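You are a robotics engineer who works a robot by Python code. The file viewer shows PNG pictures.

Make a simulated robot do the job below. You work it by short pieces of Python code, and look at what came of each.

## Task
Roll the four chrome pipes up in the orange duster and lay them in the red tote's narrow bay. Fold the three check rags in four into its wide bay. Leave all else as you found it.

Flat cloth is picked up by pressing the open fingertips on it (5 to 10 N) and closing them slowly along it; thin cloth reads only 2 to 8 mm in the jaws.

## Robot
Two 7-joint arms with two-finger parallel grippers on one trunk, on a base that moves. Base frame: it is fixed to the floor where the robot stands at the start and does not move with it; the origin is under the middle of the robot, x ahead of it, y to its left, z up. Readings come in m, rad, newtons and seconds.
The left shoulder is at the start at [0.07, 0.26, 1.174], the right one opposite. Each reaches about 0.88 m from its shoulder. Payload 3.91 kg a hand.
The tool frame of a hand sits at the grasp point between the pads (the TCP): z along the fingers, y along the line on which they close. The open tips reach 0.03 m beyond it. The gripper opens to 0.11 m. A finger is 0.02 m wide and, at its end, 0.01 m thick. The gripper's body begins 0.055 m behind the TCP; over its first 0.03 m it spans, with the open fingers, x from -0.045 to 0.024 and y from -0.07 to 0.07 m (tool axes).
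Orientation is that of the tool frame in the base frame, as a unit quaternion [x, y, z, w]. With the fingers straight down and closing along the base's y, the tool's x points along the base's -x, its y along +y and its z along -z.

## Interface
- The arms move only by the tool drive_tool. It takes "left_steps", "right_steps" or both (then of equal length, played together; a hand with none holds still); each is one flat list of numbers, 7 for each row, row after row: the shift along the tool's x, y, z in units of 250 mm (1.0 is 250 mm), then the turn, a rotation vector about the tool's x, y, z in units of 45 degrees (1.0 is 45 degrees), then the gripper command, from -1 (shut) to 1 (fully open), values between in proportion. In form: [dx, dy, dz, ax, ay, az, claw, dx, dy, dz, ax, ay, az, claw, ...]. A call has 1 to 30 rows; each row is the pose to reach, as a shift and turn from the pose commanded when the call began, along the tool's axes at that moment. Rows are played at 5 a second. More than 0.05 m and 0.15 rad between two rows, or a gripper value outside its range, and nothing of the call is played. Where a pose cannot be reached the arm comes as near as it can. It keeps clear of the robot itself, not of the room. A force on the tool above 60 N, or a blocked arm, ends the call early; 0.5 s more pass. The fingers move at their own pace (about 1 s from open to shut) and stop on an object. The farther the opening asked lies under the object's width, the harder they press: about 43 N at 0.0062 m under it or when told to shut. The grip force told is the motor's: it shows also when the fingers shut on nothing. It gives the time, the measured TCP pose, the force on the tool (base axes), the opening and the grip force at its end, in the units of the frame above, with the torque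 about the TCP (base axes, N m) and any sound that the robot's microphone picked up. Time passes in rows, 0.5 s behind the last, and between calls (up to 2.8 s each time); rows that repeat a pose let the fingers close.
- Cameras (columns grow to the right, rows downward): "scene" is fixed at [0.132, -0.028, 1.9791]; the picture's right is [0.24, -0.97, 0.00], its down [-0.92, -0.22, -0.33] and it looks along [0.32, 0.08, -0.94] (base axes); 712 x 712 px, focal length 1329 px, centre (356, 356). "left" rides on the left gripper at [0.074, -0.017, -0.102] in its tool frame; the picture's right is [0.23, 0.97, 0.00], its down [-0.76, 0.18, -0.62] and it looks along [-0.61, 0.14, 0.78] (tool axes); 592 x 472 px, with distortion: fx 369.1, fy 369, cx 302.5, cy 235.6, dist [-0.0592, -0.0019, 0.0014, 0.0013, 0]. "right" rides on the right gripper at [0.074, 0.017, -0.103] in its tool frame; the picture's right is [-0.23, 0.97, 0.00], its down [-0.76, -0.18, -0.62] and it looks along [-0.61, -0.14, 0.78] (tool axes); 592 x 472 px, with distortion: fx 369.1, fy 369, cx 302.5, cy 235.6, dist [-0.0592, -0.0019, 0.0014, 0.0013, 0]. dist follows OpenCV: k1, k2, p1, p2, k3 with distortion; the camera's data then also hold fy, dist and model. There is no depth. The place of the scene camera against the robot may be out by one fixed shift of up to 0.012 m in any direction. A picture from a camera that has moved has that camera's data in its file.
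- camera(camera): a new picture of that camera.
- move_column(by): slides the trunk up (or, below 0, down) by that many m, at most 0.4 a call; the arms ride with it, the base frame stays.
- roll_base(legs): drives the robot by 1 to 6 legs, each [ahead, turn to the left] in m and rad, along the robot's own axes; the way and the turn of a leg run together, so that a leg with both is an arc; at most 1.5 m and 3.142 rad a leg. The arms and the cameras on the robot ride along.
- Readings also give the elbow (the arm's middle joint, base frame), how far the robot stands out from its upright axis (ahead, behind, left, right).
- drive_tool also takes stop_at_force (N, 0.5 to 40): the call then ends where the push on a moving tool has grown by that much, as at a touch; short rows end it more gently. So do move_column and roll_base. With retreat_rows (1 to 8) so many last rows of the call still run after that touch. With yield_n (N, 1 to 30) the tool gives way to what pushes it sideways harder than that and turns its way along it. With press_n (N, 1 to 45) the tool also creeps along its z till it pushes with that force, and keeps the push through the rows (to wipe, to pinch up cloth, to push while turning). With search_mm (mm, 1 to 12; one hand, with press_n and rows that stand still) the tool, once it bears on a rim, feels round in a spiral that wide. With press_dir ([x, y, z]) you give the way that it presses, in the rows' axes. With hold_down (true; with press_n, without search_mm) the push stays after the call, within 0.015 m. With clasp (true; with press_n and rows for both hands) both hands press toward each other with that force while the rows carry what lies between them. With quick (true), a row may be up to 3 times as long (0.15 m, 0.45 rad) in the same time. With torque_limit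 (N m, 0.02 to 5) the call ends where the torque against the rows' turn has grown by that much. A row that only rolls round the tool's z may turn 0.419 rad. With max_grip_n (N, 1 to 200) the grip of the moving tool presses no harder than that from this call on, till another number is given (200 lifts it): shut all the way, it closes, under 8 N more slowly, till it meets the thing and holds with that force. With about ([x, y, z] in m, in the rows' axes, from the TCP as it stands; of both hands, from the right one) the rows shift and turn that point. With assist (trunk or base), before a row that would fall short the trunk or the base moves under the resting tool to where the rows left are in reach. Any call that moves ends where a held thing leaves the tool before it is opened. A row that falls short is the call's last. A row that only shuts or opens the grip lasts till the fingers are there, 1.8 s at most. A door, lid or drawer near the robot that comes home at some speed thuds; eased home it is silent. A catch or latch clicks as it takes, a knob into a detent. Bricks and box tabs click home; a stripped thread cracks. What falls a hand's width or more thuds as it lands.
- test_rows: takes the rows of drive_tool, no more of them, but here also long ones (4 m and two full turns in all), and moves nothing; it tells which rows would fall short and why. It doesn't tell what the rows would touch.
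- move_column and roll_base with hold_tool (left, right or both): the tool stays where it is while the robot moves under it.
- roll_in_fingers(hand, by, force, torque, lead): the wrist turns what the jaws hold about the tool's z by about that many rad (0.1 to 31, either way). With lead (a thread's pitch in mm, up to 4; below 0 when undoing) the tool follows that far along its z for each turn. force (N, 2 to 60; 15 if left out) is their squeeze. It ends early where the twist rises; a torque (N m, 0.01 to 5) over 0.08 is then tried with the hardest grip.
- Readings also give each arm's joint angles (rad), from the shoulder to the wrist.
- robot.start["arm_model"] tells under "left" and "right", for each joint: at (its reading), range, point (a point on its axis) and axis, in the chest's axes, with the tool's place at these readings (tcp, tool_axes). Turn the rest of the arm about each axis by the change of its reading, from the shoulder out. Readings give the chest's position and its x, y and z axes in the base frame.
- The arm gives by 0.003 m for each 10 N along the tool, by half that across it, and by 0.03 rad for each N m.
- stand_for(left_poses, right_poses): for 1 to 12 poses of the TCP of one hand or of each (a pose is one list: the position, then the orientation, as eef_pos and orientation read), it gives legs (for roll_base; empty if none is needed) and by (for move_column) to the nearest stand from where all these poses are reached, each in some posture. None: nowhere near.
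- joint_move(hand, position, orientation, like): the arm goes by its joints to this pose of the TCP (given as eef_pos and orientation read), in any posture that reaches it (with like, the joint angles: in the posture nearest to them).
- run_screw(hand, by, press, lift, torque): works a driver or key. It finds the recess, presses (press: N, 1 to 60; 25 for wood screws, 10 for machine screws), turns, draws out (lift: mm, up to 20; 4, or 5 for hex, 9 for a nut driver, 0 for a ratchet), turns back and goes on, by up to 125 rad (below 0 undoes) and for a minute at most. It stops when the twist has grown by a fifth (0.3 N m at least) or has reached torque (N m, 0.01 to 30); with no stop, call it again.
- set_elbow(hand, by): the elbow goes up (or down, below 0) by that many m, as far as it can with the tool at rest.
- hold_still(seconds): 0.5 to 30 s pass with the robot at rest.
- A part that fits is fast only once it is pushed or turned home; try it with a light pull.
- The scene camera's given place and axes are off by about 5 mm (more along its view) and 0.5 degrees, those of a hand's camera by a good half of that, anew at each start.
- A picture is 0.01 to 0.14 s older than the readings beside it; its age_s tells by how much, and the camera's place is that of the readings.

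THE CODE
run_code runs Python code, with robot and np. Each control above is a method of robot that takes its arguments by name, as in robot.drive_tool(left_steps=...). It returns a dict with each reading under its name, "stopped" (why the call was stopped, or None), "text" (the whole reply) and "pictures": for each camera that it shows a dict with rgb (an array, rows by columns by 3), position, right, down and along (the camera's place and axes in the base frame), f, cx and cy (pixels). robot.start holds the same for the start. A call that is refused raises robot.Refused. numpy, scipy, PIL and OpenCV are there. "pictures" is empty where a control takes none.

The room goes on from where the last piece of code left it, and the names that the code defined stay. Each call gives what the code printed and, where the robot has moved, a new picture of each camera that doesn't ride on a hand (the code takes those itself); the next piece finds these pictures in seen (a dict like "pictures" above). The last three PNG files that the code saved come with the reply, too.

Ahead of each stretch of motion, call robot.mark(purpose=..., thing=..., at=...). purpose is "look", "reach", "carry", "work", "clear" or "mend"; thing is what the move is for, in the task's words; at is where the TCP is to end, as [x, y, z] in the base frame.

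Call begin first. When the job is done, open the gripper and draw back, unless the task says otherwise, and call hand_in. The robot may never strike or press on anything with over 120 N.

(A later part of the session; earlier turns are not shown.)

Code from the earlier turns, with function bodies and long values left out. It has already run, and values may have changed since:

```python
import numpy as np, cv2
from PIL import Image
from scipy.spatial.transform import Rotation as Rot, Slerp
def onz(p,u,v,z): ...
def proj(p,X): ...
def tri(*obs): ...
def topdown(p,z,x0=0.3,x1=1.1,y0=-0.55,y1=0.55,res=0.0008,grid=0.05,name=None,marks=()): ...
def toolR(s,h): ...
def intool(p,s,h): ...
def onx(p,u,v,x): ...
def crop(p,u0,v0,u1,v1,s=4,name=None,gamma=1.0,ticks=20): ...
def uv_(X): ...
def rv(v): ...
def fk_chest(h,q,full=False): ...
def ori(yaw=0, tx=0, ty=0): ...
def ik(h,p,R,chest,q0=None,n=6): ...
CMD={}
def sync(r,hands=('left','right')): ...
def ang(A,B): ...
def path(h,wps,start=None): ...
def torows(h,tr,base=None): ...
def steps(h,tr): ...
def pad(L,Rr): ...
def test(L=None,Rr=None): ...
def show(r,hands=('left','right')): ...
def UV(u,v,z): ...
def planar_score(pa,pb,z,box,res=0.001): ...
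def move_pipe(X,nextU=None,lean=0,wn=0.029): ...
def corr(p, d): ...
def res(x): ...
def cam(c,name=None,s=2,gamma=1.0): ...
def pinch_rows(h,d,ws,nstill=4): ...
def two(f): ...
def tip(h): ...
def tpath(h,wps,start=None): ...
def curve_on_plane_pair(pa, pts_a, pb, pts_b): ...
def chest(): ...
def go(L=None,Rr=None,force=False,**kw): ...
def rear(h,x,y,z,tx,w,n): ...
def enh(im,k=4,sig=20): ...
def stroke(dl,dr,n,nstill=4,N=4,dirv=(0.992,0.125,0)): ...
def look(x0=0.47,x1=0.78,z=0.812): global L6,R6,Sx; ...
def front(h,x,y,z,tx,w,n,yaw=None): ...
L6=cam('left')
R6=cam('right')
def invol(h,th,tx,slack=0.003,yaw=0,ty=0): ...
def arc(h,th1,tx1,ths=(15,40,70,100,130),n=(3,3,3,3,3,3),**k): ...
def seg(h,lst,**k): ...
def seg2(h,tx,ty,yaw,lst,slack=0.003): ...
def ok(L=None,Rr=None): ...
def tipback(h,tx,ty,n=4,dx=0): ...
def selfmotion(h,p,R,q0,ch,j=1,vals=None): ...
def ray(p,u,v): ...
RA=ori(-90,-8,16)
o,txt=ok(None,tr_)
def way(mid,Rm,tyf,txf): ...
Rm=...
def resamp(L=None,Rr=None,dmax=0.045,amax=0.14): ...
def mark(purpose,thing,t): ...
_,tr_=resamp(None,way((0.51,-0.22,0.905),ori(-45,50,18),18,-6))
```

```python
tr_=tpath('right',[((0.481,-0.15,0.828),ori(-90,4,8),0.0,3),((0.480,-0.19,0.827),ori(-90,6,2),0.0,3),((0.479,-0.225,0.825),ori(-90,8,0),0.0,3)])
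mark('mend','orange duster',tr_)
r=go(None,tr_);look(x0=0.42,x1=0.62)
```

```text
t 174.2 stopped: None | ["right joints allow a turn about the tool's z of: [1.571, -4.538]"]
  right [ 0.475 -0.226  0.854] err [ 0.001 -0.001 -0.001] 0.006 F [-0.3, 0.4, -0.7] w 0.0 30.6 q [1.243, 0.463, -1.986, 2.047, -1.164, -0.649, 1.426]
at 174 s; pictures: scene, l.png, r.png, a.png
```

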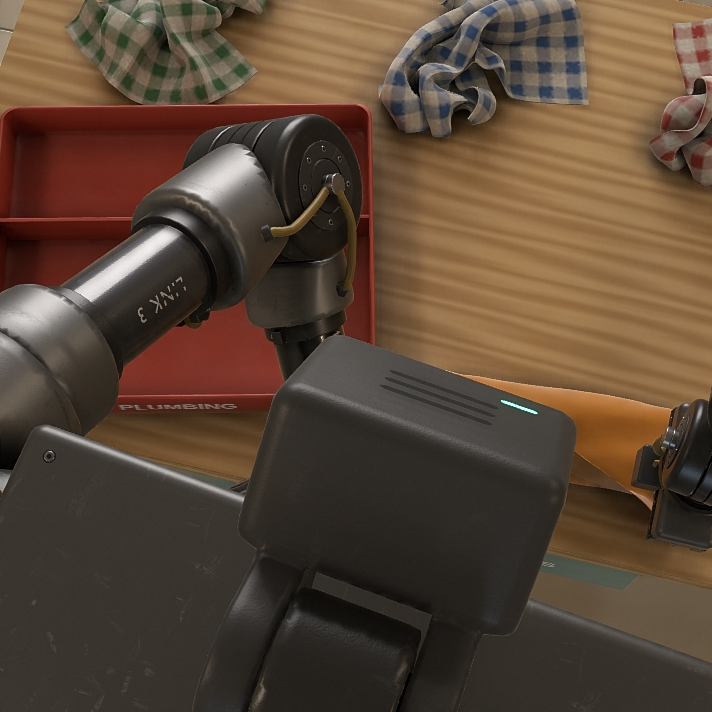

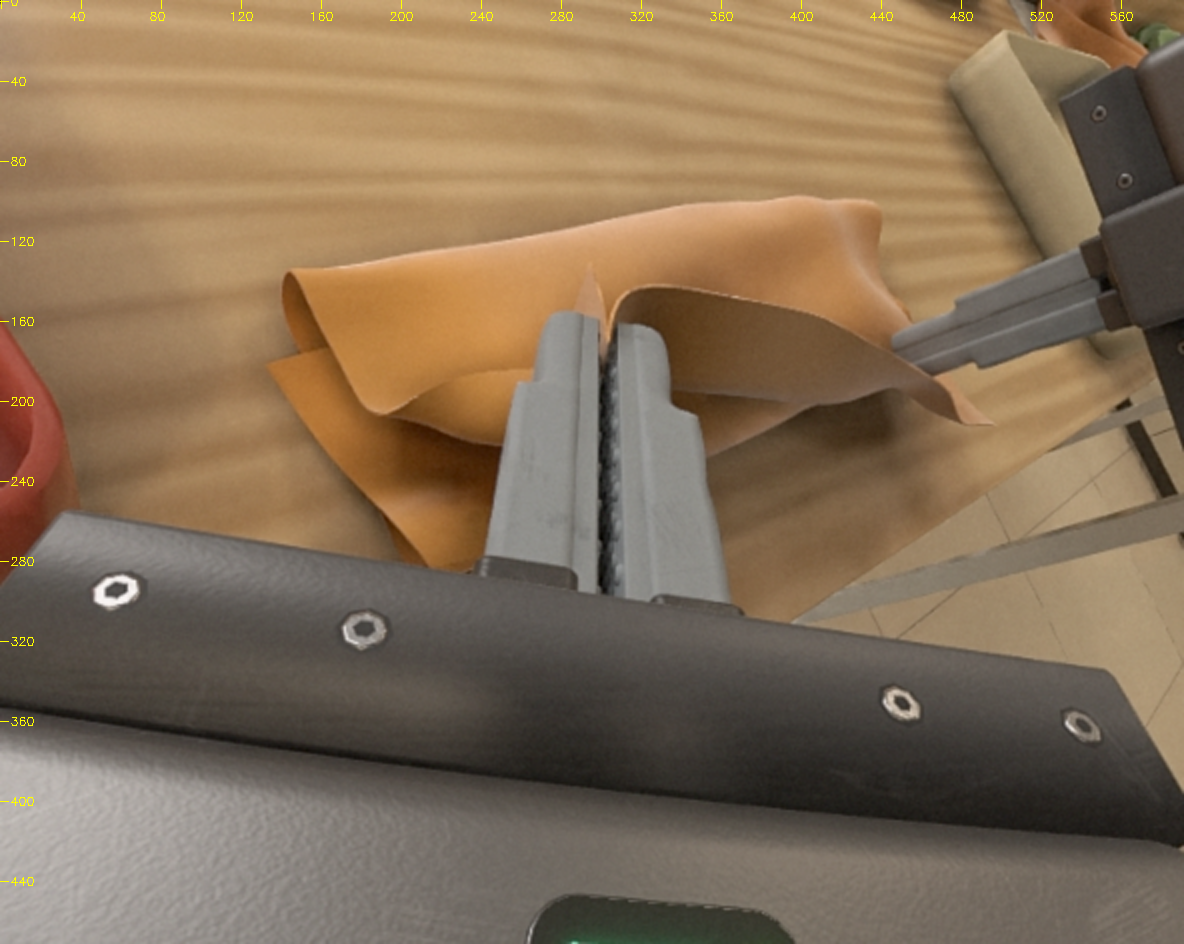

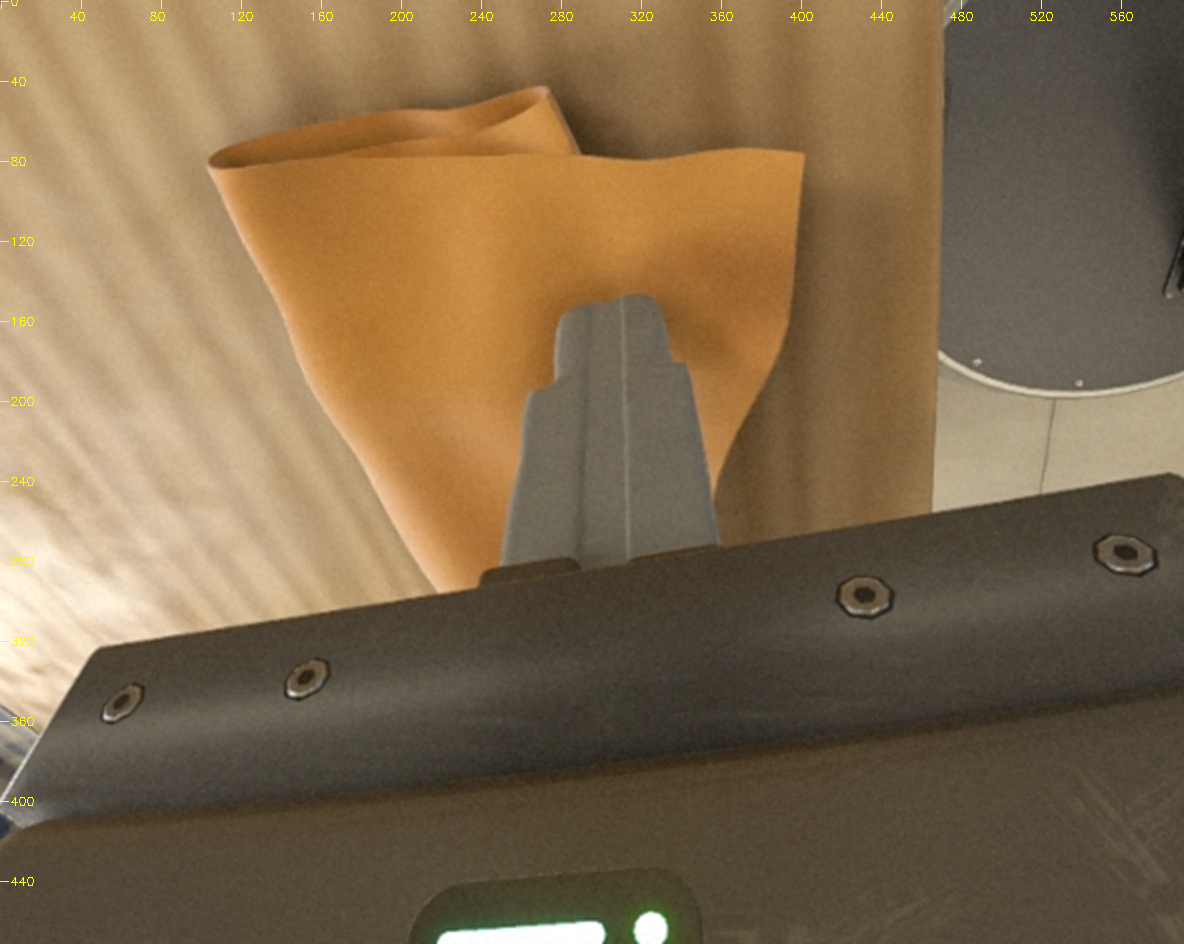

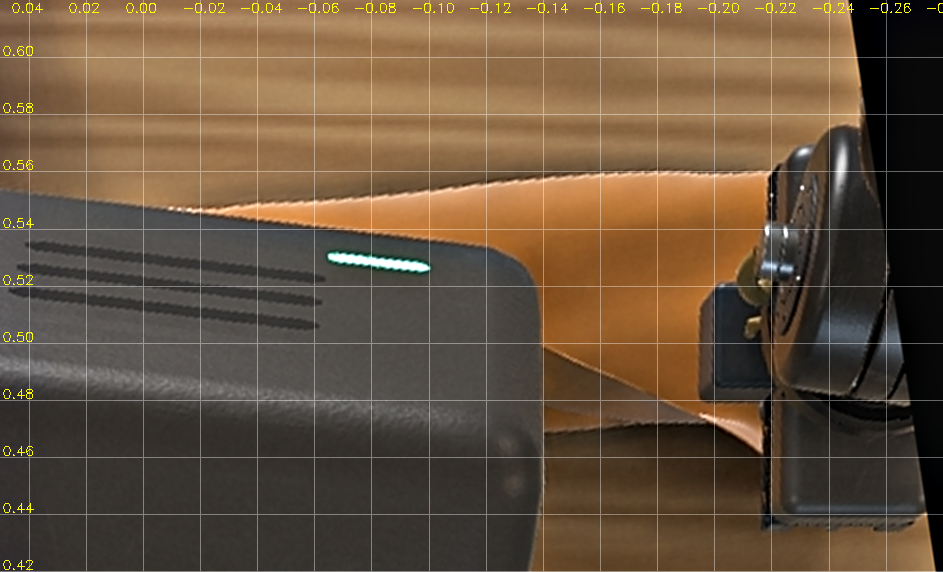

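```python
tr_=tpath('right',[((0.474,-0.165,0.826),ori(-90,6,8),0.0,4),((0.471,-0.105,0.826),ori(-90,4,16),0.0,4),((0.471,-0.095,0.826),ori(-90,4,17),0.0,3),((0.469,-0.05,0.825),ori(-90,4,18),0.0,4),((0.464,-0.005,0.821),ori(-90,4,18),0.0,4)])
pl,Rl,_=CMD['left'];t0=tip('left')
tl=[(pl,Rl,0.0)]*6+[(pl,Rl,0.012)]*2
tl+=tpath('left',[(t0+[-0.008,0.03,0.03],ori(0,52,-36),0.015,3),((0.50,0.075,0.95),ori(25,35,-32),0.04,8)],start=(pl,Rl,0.012))
test(tl,tr_)
```

```text
left 19 rows, max step (np.float64(0.0169), np.float64(0.104))
right 19 rows, max step (np.float64(0.0168), np.float64(0.044))
left hand would fall short: row 19 (row 19: joint 3, 4 at its end (1 is at the shoulder); short by 0.007 m and 0.035 rad; another posture of the arm reaches the last pose; with assist the robot looks for a place from which the rows are in reach)
at 174 s; pictures: scene
```

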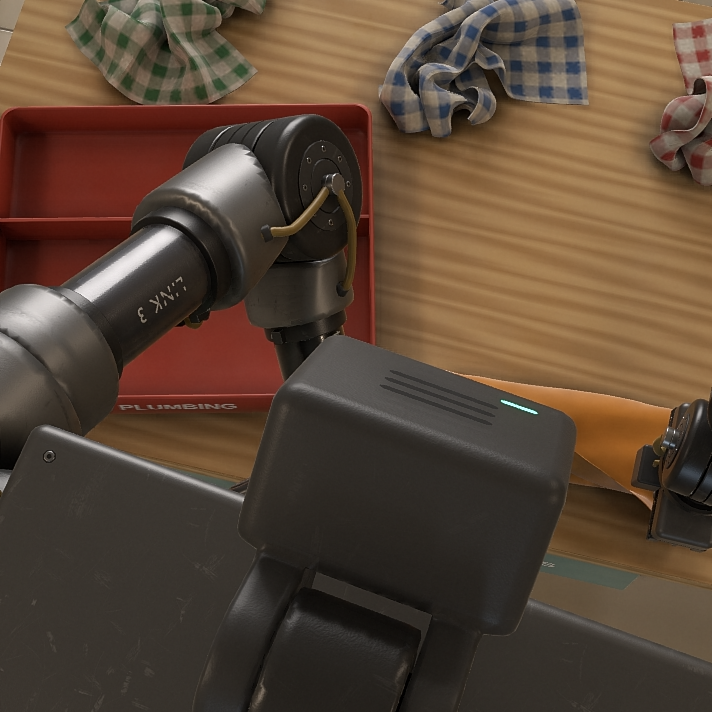

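```python
tl=[(pl,Rl,0.0)]*6+[(pl,Rl,0.012)]*2
tl+=tpath('left',[(t0+[-0.004,0.03,0.03],ori(0,50,-36),0.015,3),((0.53,0.07,0.935),ori(30,22,-28),0.05,8)],start=(pl,Rl,0.012))
tl,tr2=resamp(tl,tr_)
mark('mend','orange duster',tr2)
r=go(tl,tr2);look(x0=0.42,x1=0.62)
```

```text
Traceback (most recent call last):
  File "code73", line 6, in <module>
    r=go(tl,tr2);look(x0=0.42,x1=0.62)
  File "code29", line 12, in go
    assert txt.startswith('every row is in reach'),txt
           ~~~~~~~~~~~~~~^^^^^^^^^^^^^^^^^^^^^^^^^
AssertionError: left hand would fall short: row 16, 17, 18, 19, 20 (row 16: joint 3, 5 at its end (1 is at the shoulder); short by 0.004 m and 0.035 rad; another posture of the arm reaches the last pose; with assist the robot looks for a place from which the rows are in reach)
at 174 s; pictures: scene
```

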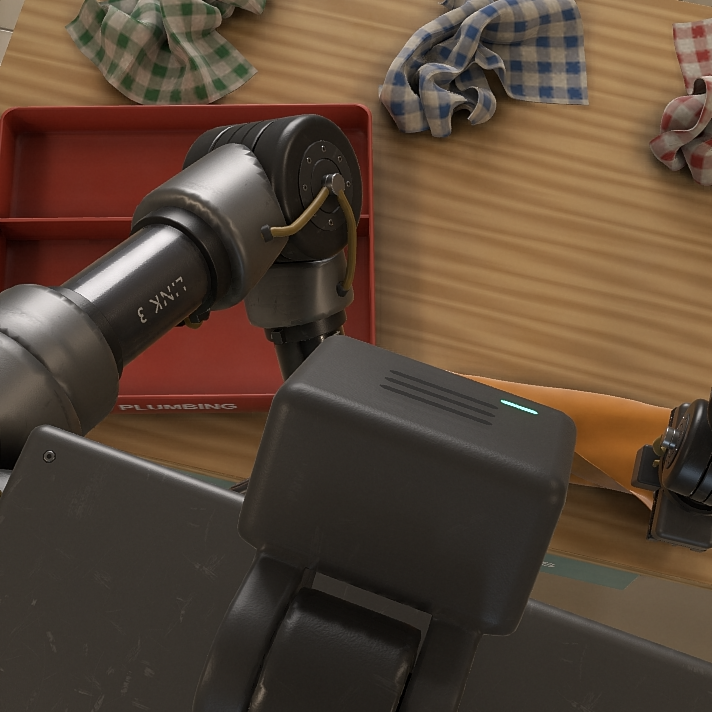

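```python
good=[]
for end in[(0.58,0.05,0.93),(0.62,0.03,0.93),(0.56,0.03,0.93),(0.60,0.08,0.92)]:
    for Re in[(30,20,-10),(30,20,-25),(30,35,-20),(0,10,-10)]:
        tl=[(pl,Rl,0.0)]*6+[(pl,Rl,0.012)]*2
        tl+=tpath('left',[(t0+[0.004,0.018,0.032],ori(0,50,-32),0.015,3),(end,ori(*Re),0.05,8)],start=(pl,Rl,0.012))
        a,b=resamp(tl,tr_);o,txt=ok(a,b);print(end,Re,len(a),txt[:110])
        if o: good.append((end,Re,a,b))
```

```text
(0.58, 0.05, 0.93) (30, 20, -10) 20 left hand would fall short: row 15 (row 15: the arm can't take that pose from this posture; short by 0.005 m a
(0.58, 0.05, 0.93) (30, 20, -25) 20 left hand would fall short: row 15, 16, 17, 18, 19, 20 (row 15: joint 3 at its end (1 is at the shoulder); sho
(0.58, 0.05, 0.93) (30, 35, -20) 19 left hand would fall short: row 16, 17, 18, 19 (row 16: the arm can't take that pose from this posture; short 
(0.58, 0.05, 0.93) (0, 10, -10) 19 every row is in reach
(0.62, 0.03, 0.93) (30, 20, -10) 20 left hand would fall short: row 15 (row 15: the arm can't take that pose from this posture; short by 0.007 m a
(0.62, 0.03, 0.93) (30, 20, -25) 20 left hand would fall short: row 15, 16, 17, 18, 19, 20 (row 15: joint 3, 5 at its end (1 is at the shoulder); 
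(0.62, 0.03, 0.93) (30, 35, -20) 19 left hand would fall short: row 16, 17, 18 (row 16: joint 3 at its end (1 is at the shoulder); short by 0.025 
(0.62, 0.03, 0.93) (0, 10, -10) 19 every row is in reach
(0.56, 0.03, 0.93) (30, 20, -10) 20 every row is in reach
(0.56, 0.03, 0.93) (30, 20, -25) 20 left hand would fall short: row 16, 17, 18, 19, 20 (row 16: joint 3, 5 at its end (1 is at the shoulder); shor
(0.56, 0.03, 0.93) (30, 35, -20) 19 left hand would fall short: row 17, 18, 19 (row 17: the arm can't take that pose from this posture; short by 0
(0.56, 0.03, 0.93) (0, 10, -10) 19 left hand would fall short: row 14, 15, 19 (row 14: the arm can't take that pose from this posture; short by 0
(0.6, 0.08, 0.92) (30, 20, -10) 20 left hand would fall short: row 15, 16, 17, 18 (row 15: the arm can't take that pose from this posture; short 
(0.6, 0.08, 0.92) (30, 20, -25) 20 left hand would fall short: row 15, 16, 17, 18, 19, 20 (row 15: joint 3, 5 at its end (1 is at the shoulder); 
(0.6, 0.08, 0.92) (30, 35, -20) 19 left hand would fall short: row 16, 17, 18, 19 (row 16: joint 3, 5 at its end (1 is at the shoulder); short by
(0.6, 0.08, 0.92) (0, 10, -10) 19 left hand would fall short: row 14, 15, 16, 17, 18, 19 (row 14: the arm can't take that pose from this posture
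at 174 s; pictures: scene
```

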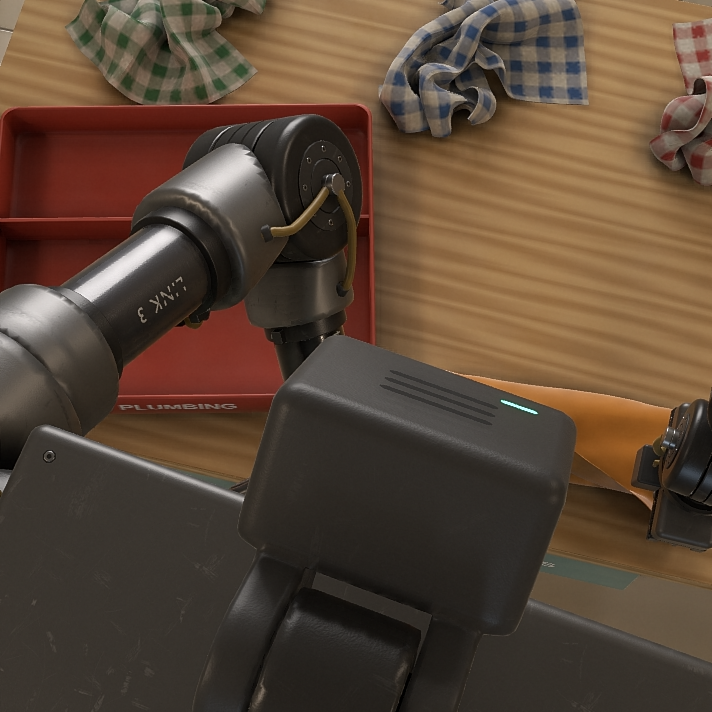

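```python
end,Re,a,b=good[0];print(end,Re)
mark('mend','orange duster',b)
r=go(a,b);look(x0=0.42,x1=0.62)
```

```text
(0.58, 0.05, 0.93) (0, 10, -10)
t 178.6 stopped: None | ["left joints allow a turn about the tool's z of: [3.142, -2.793]", "right joints allow a turn about the tool's z of: [1.745, -4.712]"]
  left [0.575 0.056 0.957] err [ 0.     0.001 -0.002] 0.007 F [-0.6, -0.3, -0.1] w 0.05 0.1 q [1.487, 0.382, -1.89, 2.054, -1.136, -0.433, 0.115]
  right [ 0.461 -0.014  0.85 ] err [-0.001 -0.     0.   ] 0.007 F [0.1, 0.3, -0.4] w 0.0 29.9 q [1.098, 0.134, -1.834, 1.84, -1.005, -0.581, 1.4]
at 179 s; pictures: scene, l.png, r.png, a.png
```

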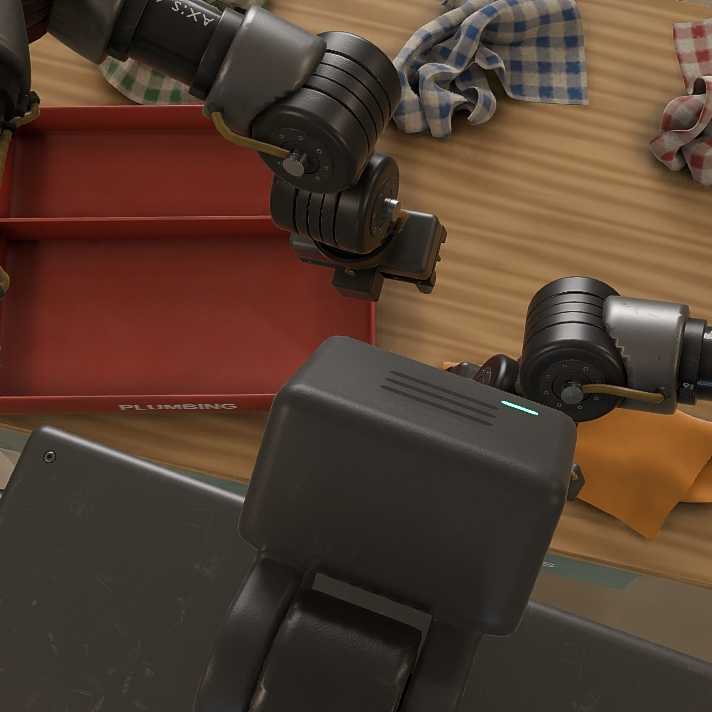

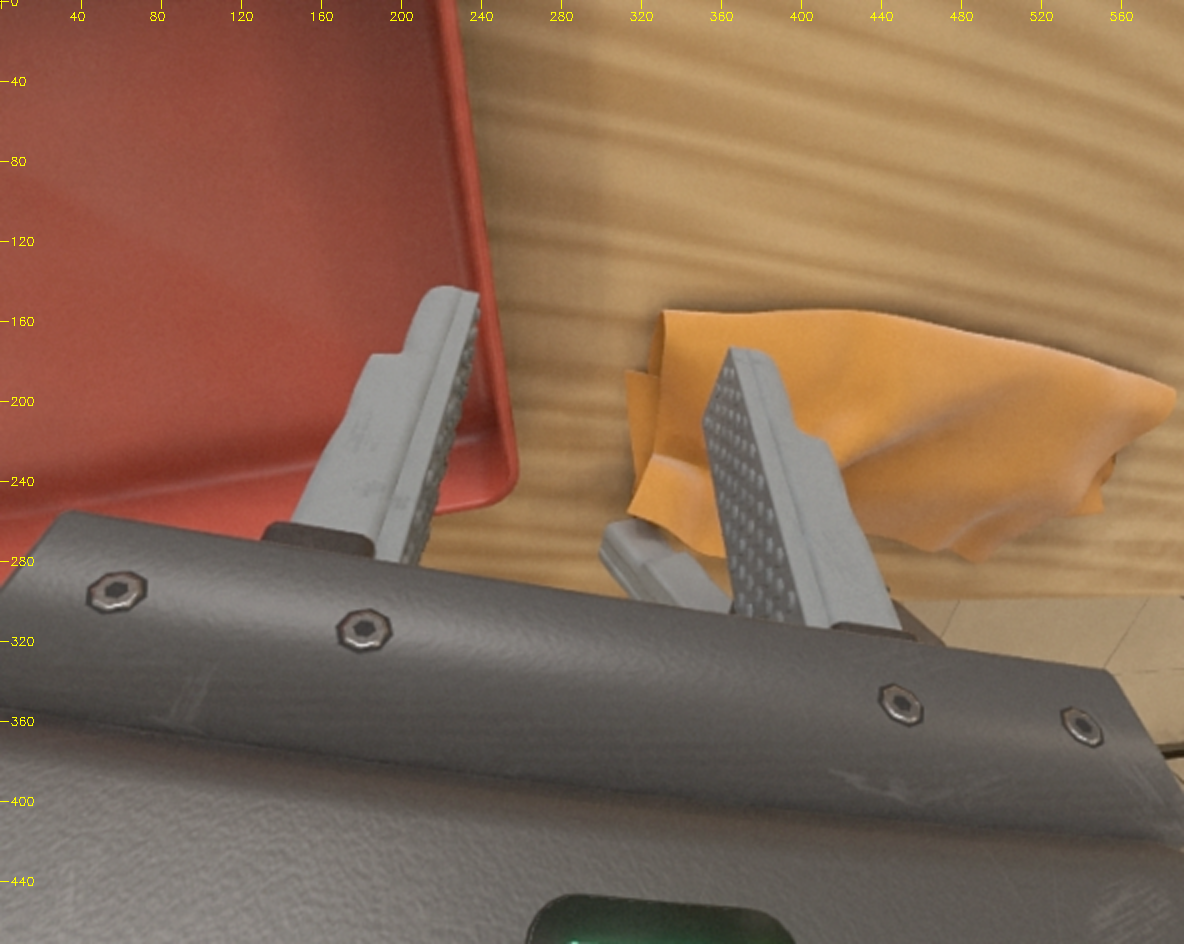

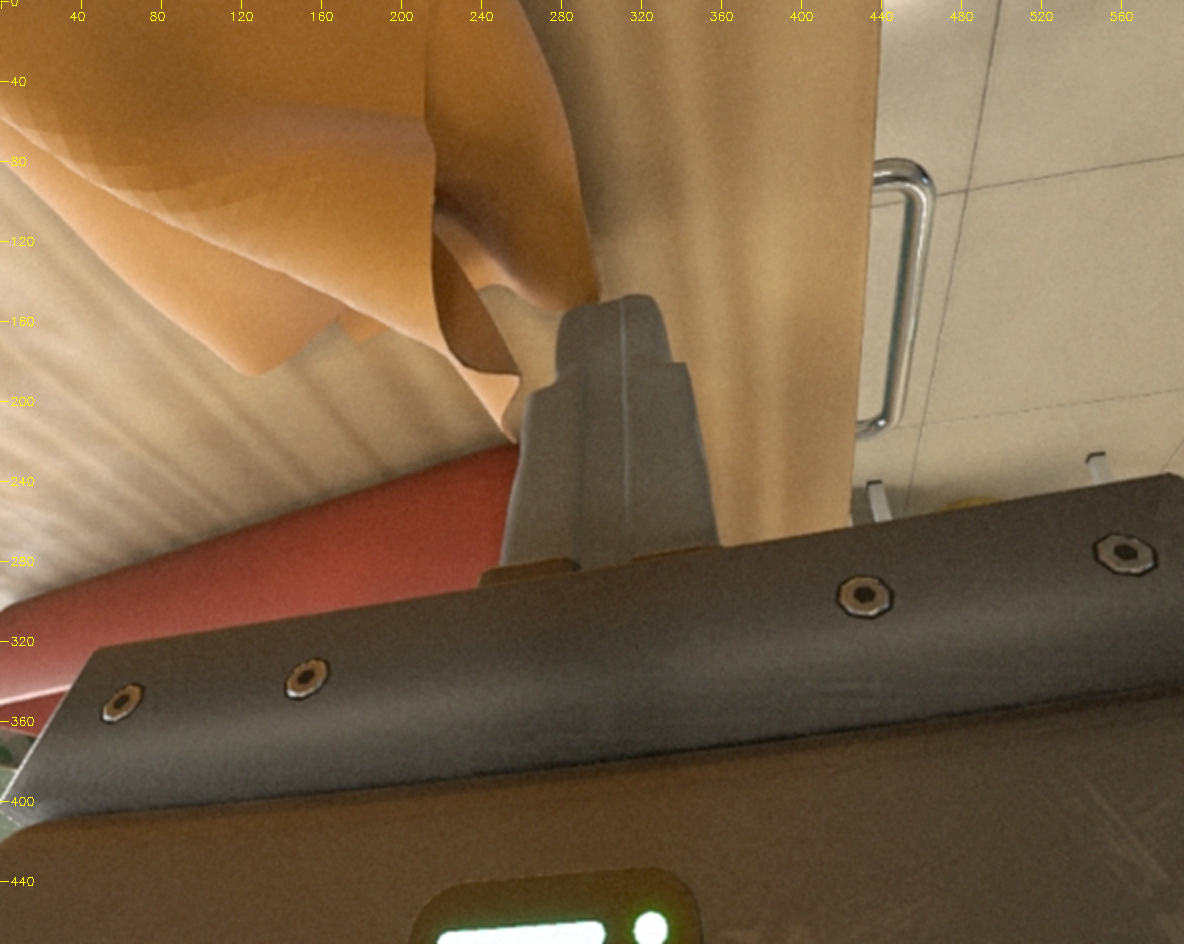

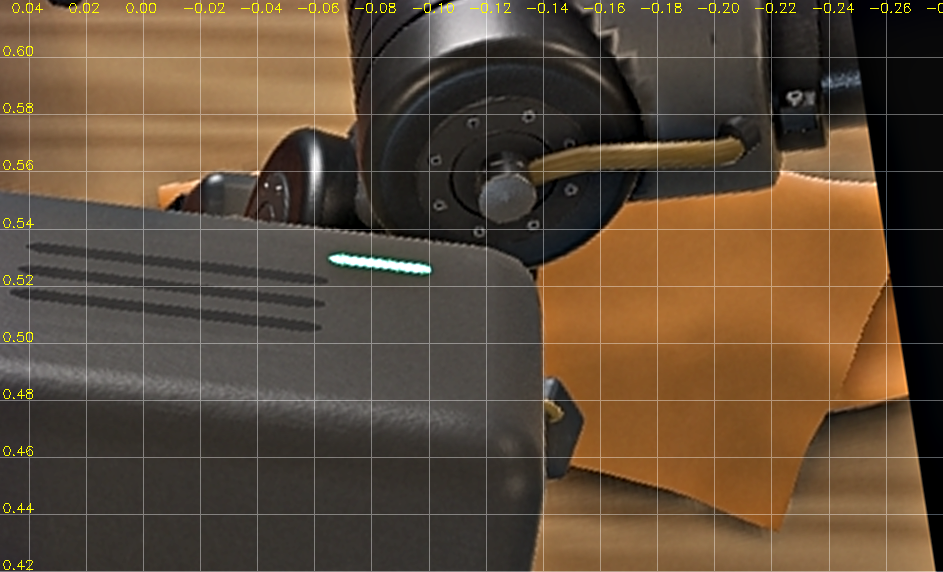

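```python
A=topdown(L6,0.82,x0=0.41,x1=0.61,y0=-0.30,y1=0.04,res=0.0003,grid=0.02)
Image.fromarray(enh(A,3)).save('l.png')
crop(L6,300,130,592,310,s=4,name='r.png')
print(tri((L6,314,256),(R6,258,221)), tri((L6,331,155),(R6,128,187)),tri((L6,313,185),(R6,179,172)))
```

```text
(array([0.486, 0.003, 0.837]), [0.0004, 0.0004]) (array([ 0.556, -0.001,  0.807]), [0.0026, 0.0026]) (array([0.53 , 0.004, 0.8  ]), [0.0, 0.0])
at 179 s; pictures: l.png, r.png
```

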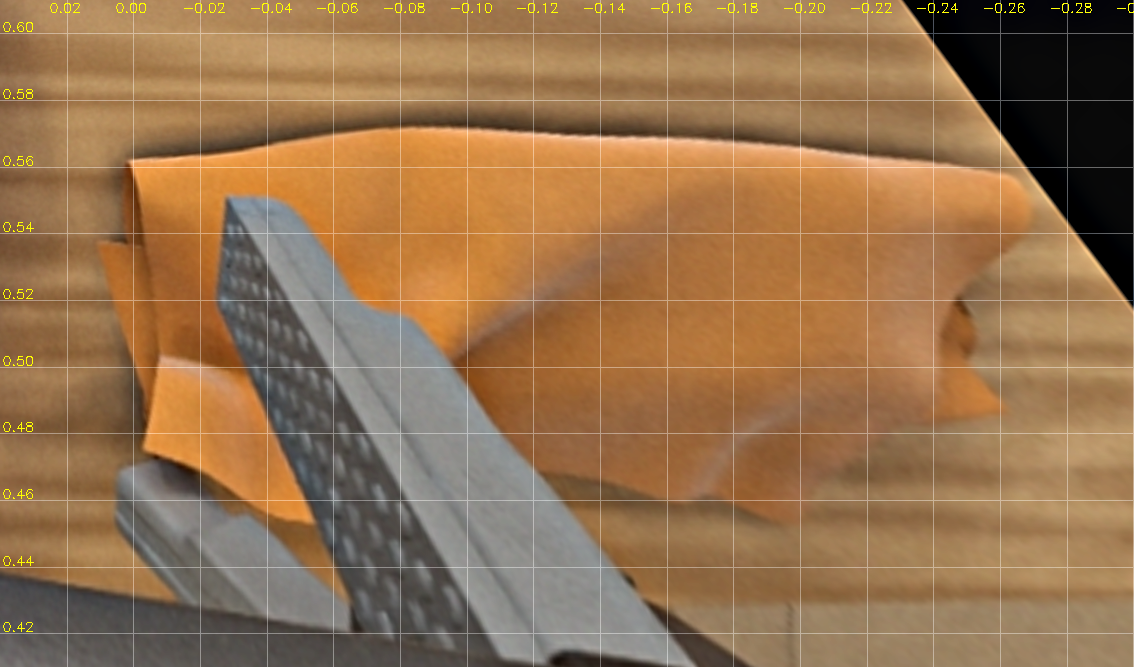

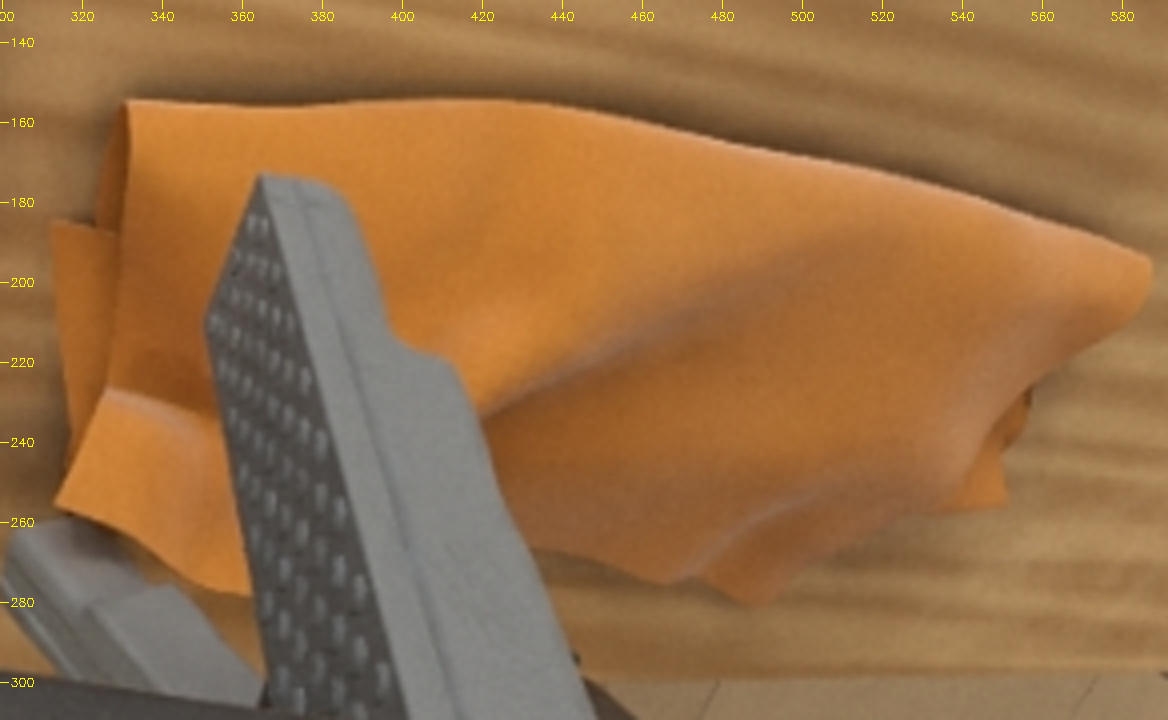

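```python
crop(R6,100,0,340,240,s=4,name='r.png',gamma=0.8)
def match(pa,pts,pb,curve,t0=0.08,t1=0.45):
    C=np.array(curve,float);s=np.r_[0,np.cumsum(np.linalg.norm(np.diff(C,axis=0),axis=1))];ss=np.linspace(0,s[-1],400)
    C=np.stack([np.interp(ss,s,C[:,0]),np.interp(ss,s,C[:,1])],1);out=[]
    for u,v in pts:
        o,d=ray(pa,u,v);P=o+np.linspace(t0,t1,900)[:,None]*d;P=P[P[:,2]>0.797]
        q=proj(pb,P);D=np.linalg.norm(q[:,None]-C[None],axis=2);e=D.min(1);i=np.argmin(e);out.append(P[i]);print((u,v),P[i],q[i].round(0),round(e[i],1))
    return np.array(out)
match(L6,[(314,256),(325,260),(335,266),(347,274),(360,278),(433,266),(450,270),(466,275)],R6,[(214,-30),(214,0),(213,60),(217,75),(215,130),(220,165),(235,182),(259,187),(251,203),(258,221)])
```

```text
(314, 256) [0.486 0.003 0.837] [260. 222.] 1.9
(325, 260) [ 0.484 -0.005  0.84 ] [256. 215.] 0.3
(335, 266) [ 0.482 -0.013  0.845] [255. 212.] 0.4
(347, 274) [ 0.479 -0.022  0.851] [254. 210.] 0.2
(360, 278) [ 0.476 -0.034  0.851] [252. 186.] 0.3
(433, 266) [ 0.486 -0.1    0.845] [ 83. -64.] 134.9
(450, 270) [ 0.463 -0.146  0.817] [233. -40.] 21.5
(466, 275) [ 0.476 -0.141  0.843] [210.  41.] 3.1
at 179 s; pictures: r.png
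```

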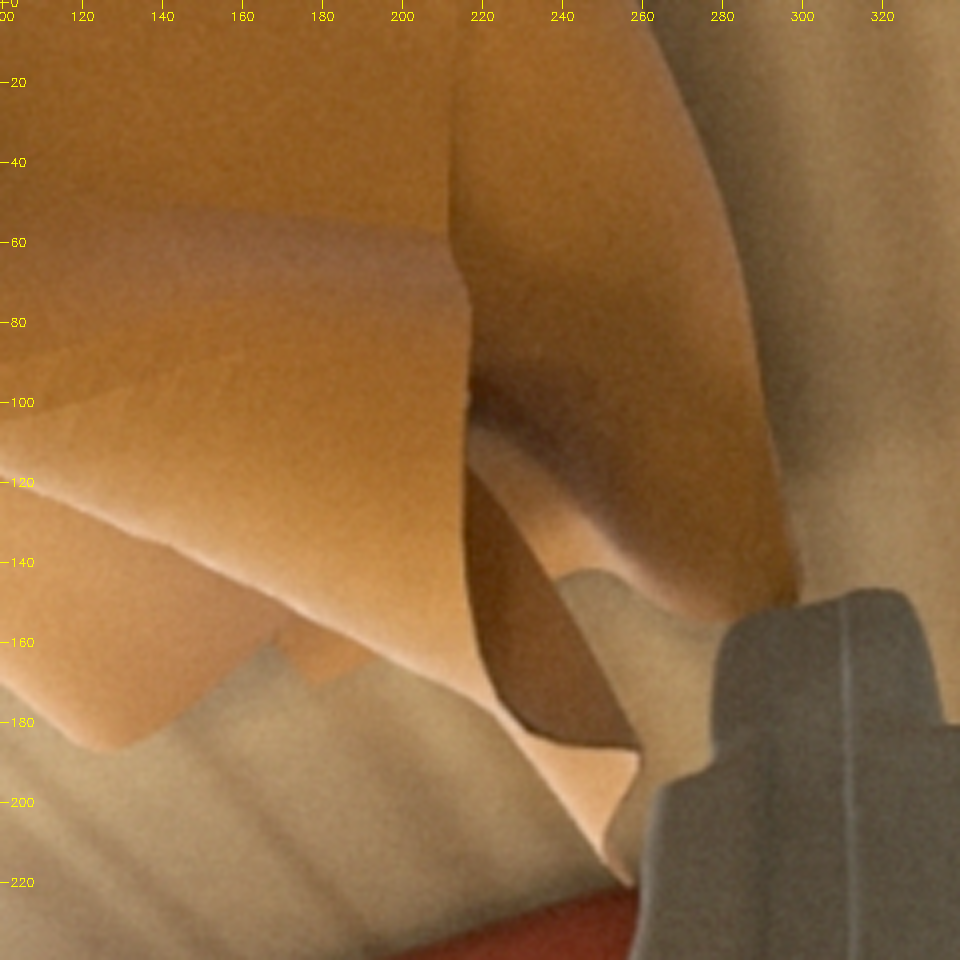

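```python
tr_=tpath('right',[((0.455,-0.02,0.875),ori(-90,4,17),0.0,3),((0.48,-0.13,0.90),ori(-90,2,14),0.05,5),((0.515,-0.215,0.90),ori(-90,0,12),0.1,6)])
for tx,ty in[(0,-10),(-8,-10),(-8,-16),(-14,-16)]:
    RL_=ori(0,tx,ty)
    tl=tpath('left',[((0.575,0.045,0.925),ori(0,8,-10),0.055,4),((0.51,-0.03,0.885),RL_,0.06,6),((0.495,-0.045,0.829),RL_,0.06,4)])
    t2=tpath('left',[((0.495,-0.045,0.829),RL_,0.0,4),((0.468,-0.045,0.825),RL_,0.0,3),((0.449,-0.047,0.812),RL_,0.0,3)],start=tl[-1])
    o,txt=ok(tl+t2,tr_);print(tx,ty,txt[:200])
    if o: break
assert o
mark('reach','orange duster',tl)
r=go(tl,tr_);look(x0=0.42,x1=0.62)
```

```text
0 -10 every row is in reach
t 182.0 stopped: None | ["left joints allow a turn about the tool's z of: [3.316, -2.967]", "right joints allow a turn about the tool's z of: [1.745, -4.189]"]
  left [ 0.495 -0.039  0.856] err [-0.     0.001 -0.002] 0.009 F [-0.8, -0.1, 0.6] w 0.059 0.2 q [1.251, 0.101, -1.943, 1.789, -1.049, -0.431, 0.133]
  right [ 0.515 -0.222  0.929] err [ 0.    -0.001 -0.001] 0.011 F [0.6, 0.5, -0.6] w 0.1004 0.2 q [1.34, 0.62, -1.772, 2.028, -1.133, -0.246, 1.22]
at 182 s; pictures: scene, l.png, r.png, a.png
```

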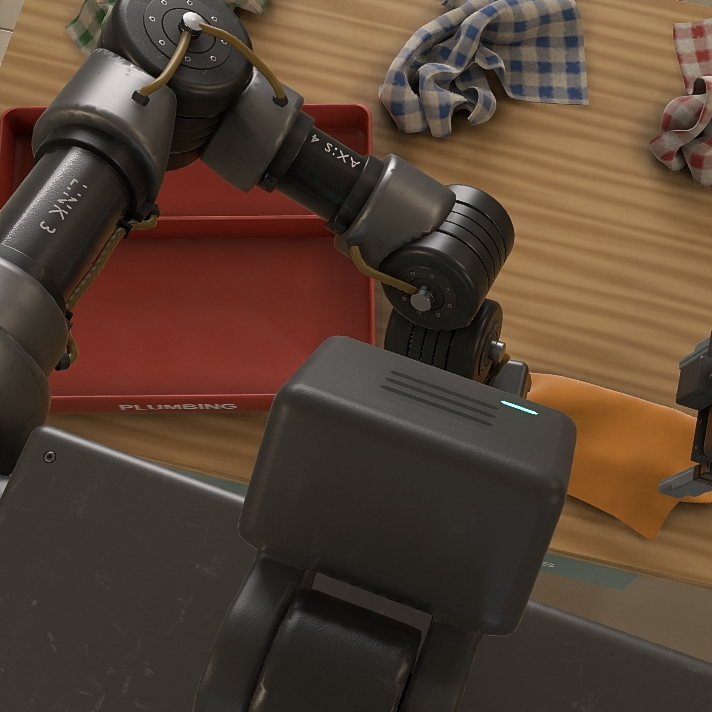

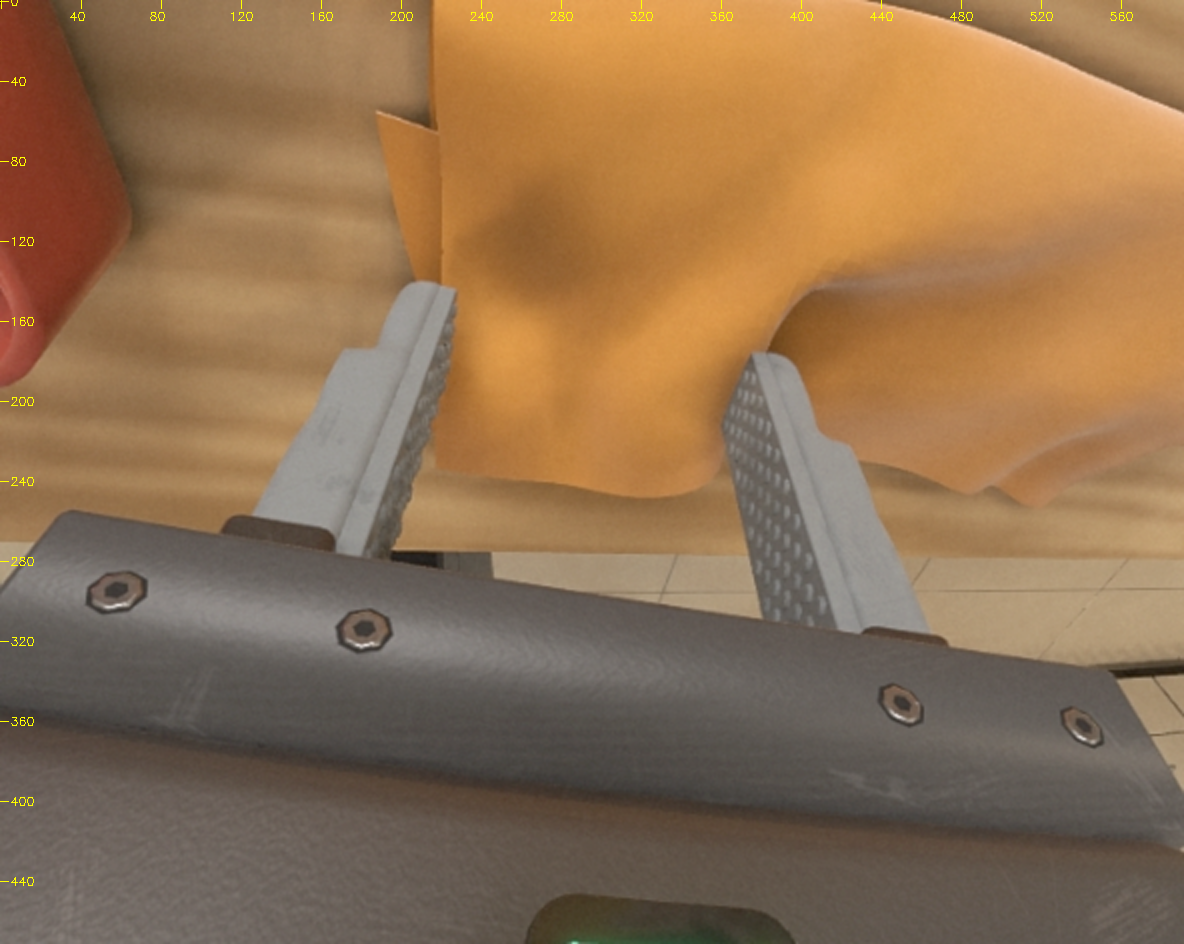

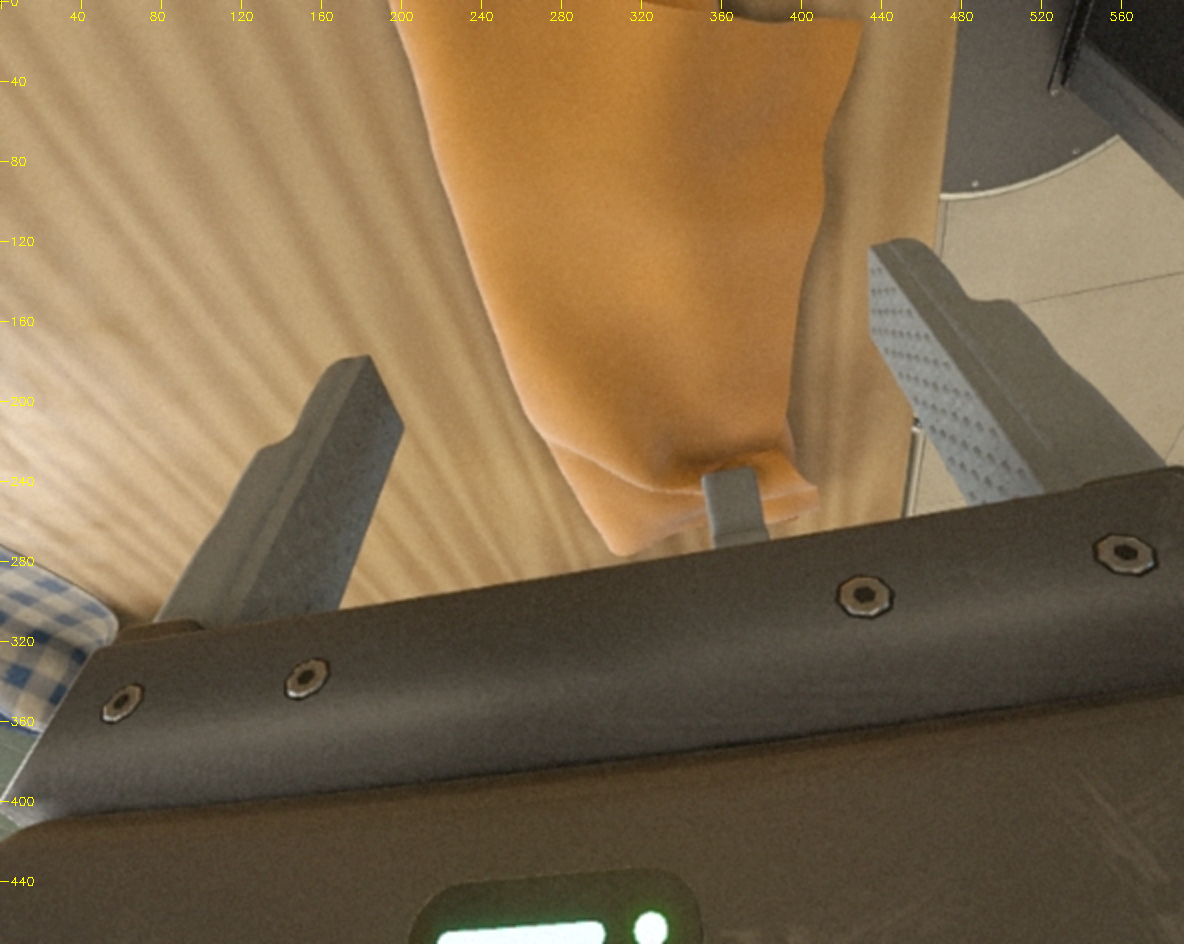

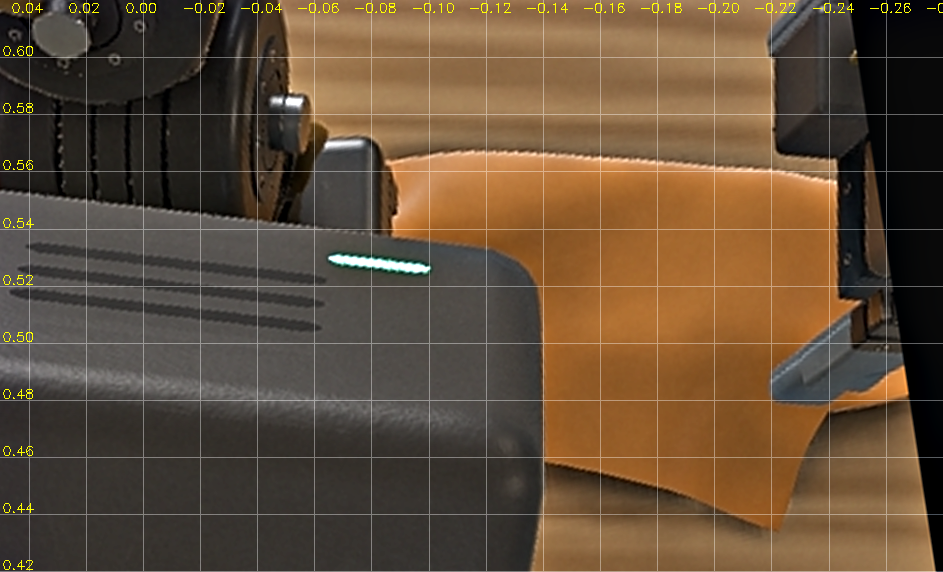

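```python
print(tri((L6,330,249),(R6,407,245)),onz(L6,330,249,0.84),onz(L6,218,233,0.825))
RL_=CMD['left'][1]
tl=tpath('left',[((0.494,-0.055,0.8285),RL_,0.0,5),((0.494,-0.055,0.8285),RL_,0.0,2),((0.476,-0.053,0.828),RL_,0.0,3),((0.460,-0.050,0.820),RL_,0.0,3)])
mark('work','orange duster',tl)
r=go(tl,None,max_grip_n=12);look(x0=0.42,x1=0.62)
```

```text
(array([ 0.463, -0.063,  0.834]), [0.0013, 0.0013]) [ 0.469 -0.06   0.84 ] [ 0.462 -0.012  0.825]
t 187.8 stopped: None | ["left joints allow a turn about the tool's z of: [3.491, -2.793]"]
  left [ 0.46  -0.044  0.847] err [ 0.     0.001 -0.002] 0.007 F [-0.6, 0.0, 0.0] w 0.0 4.6 q [1.208, 0.065, -1.958, 1.836, -1.075, -0.503, 0.213]
at 188 s; pictures: scene, l.png, r.png, a.png
```

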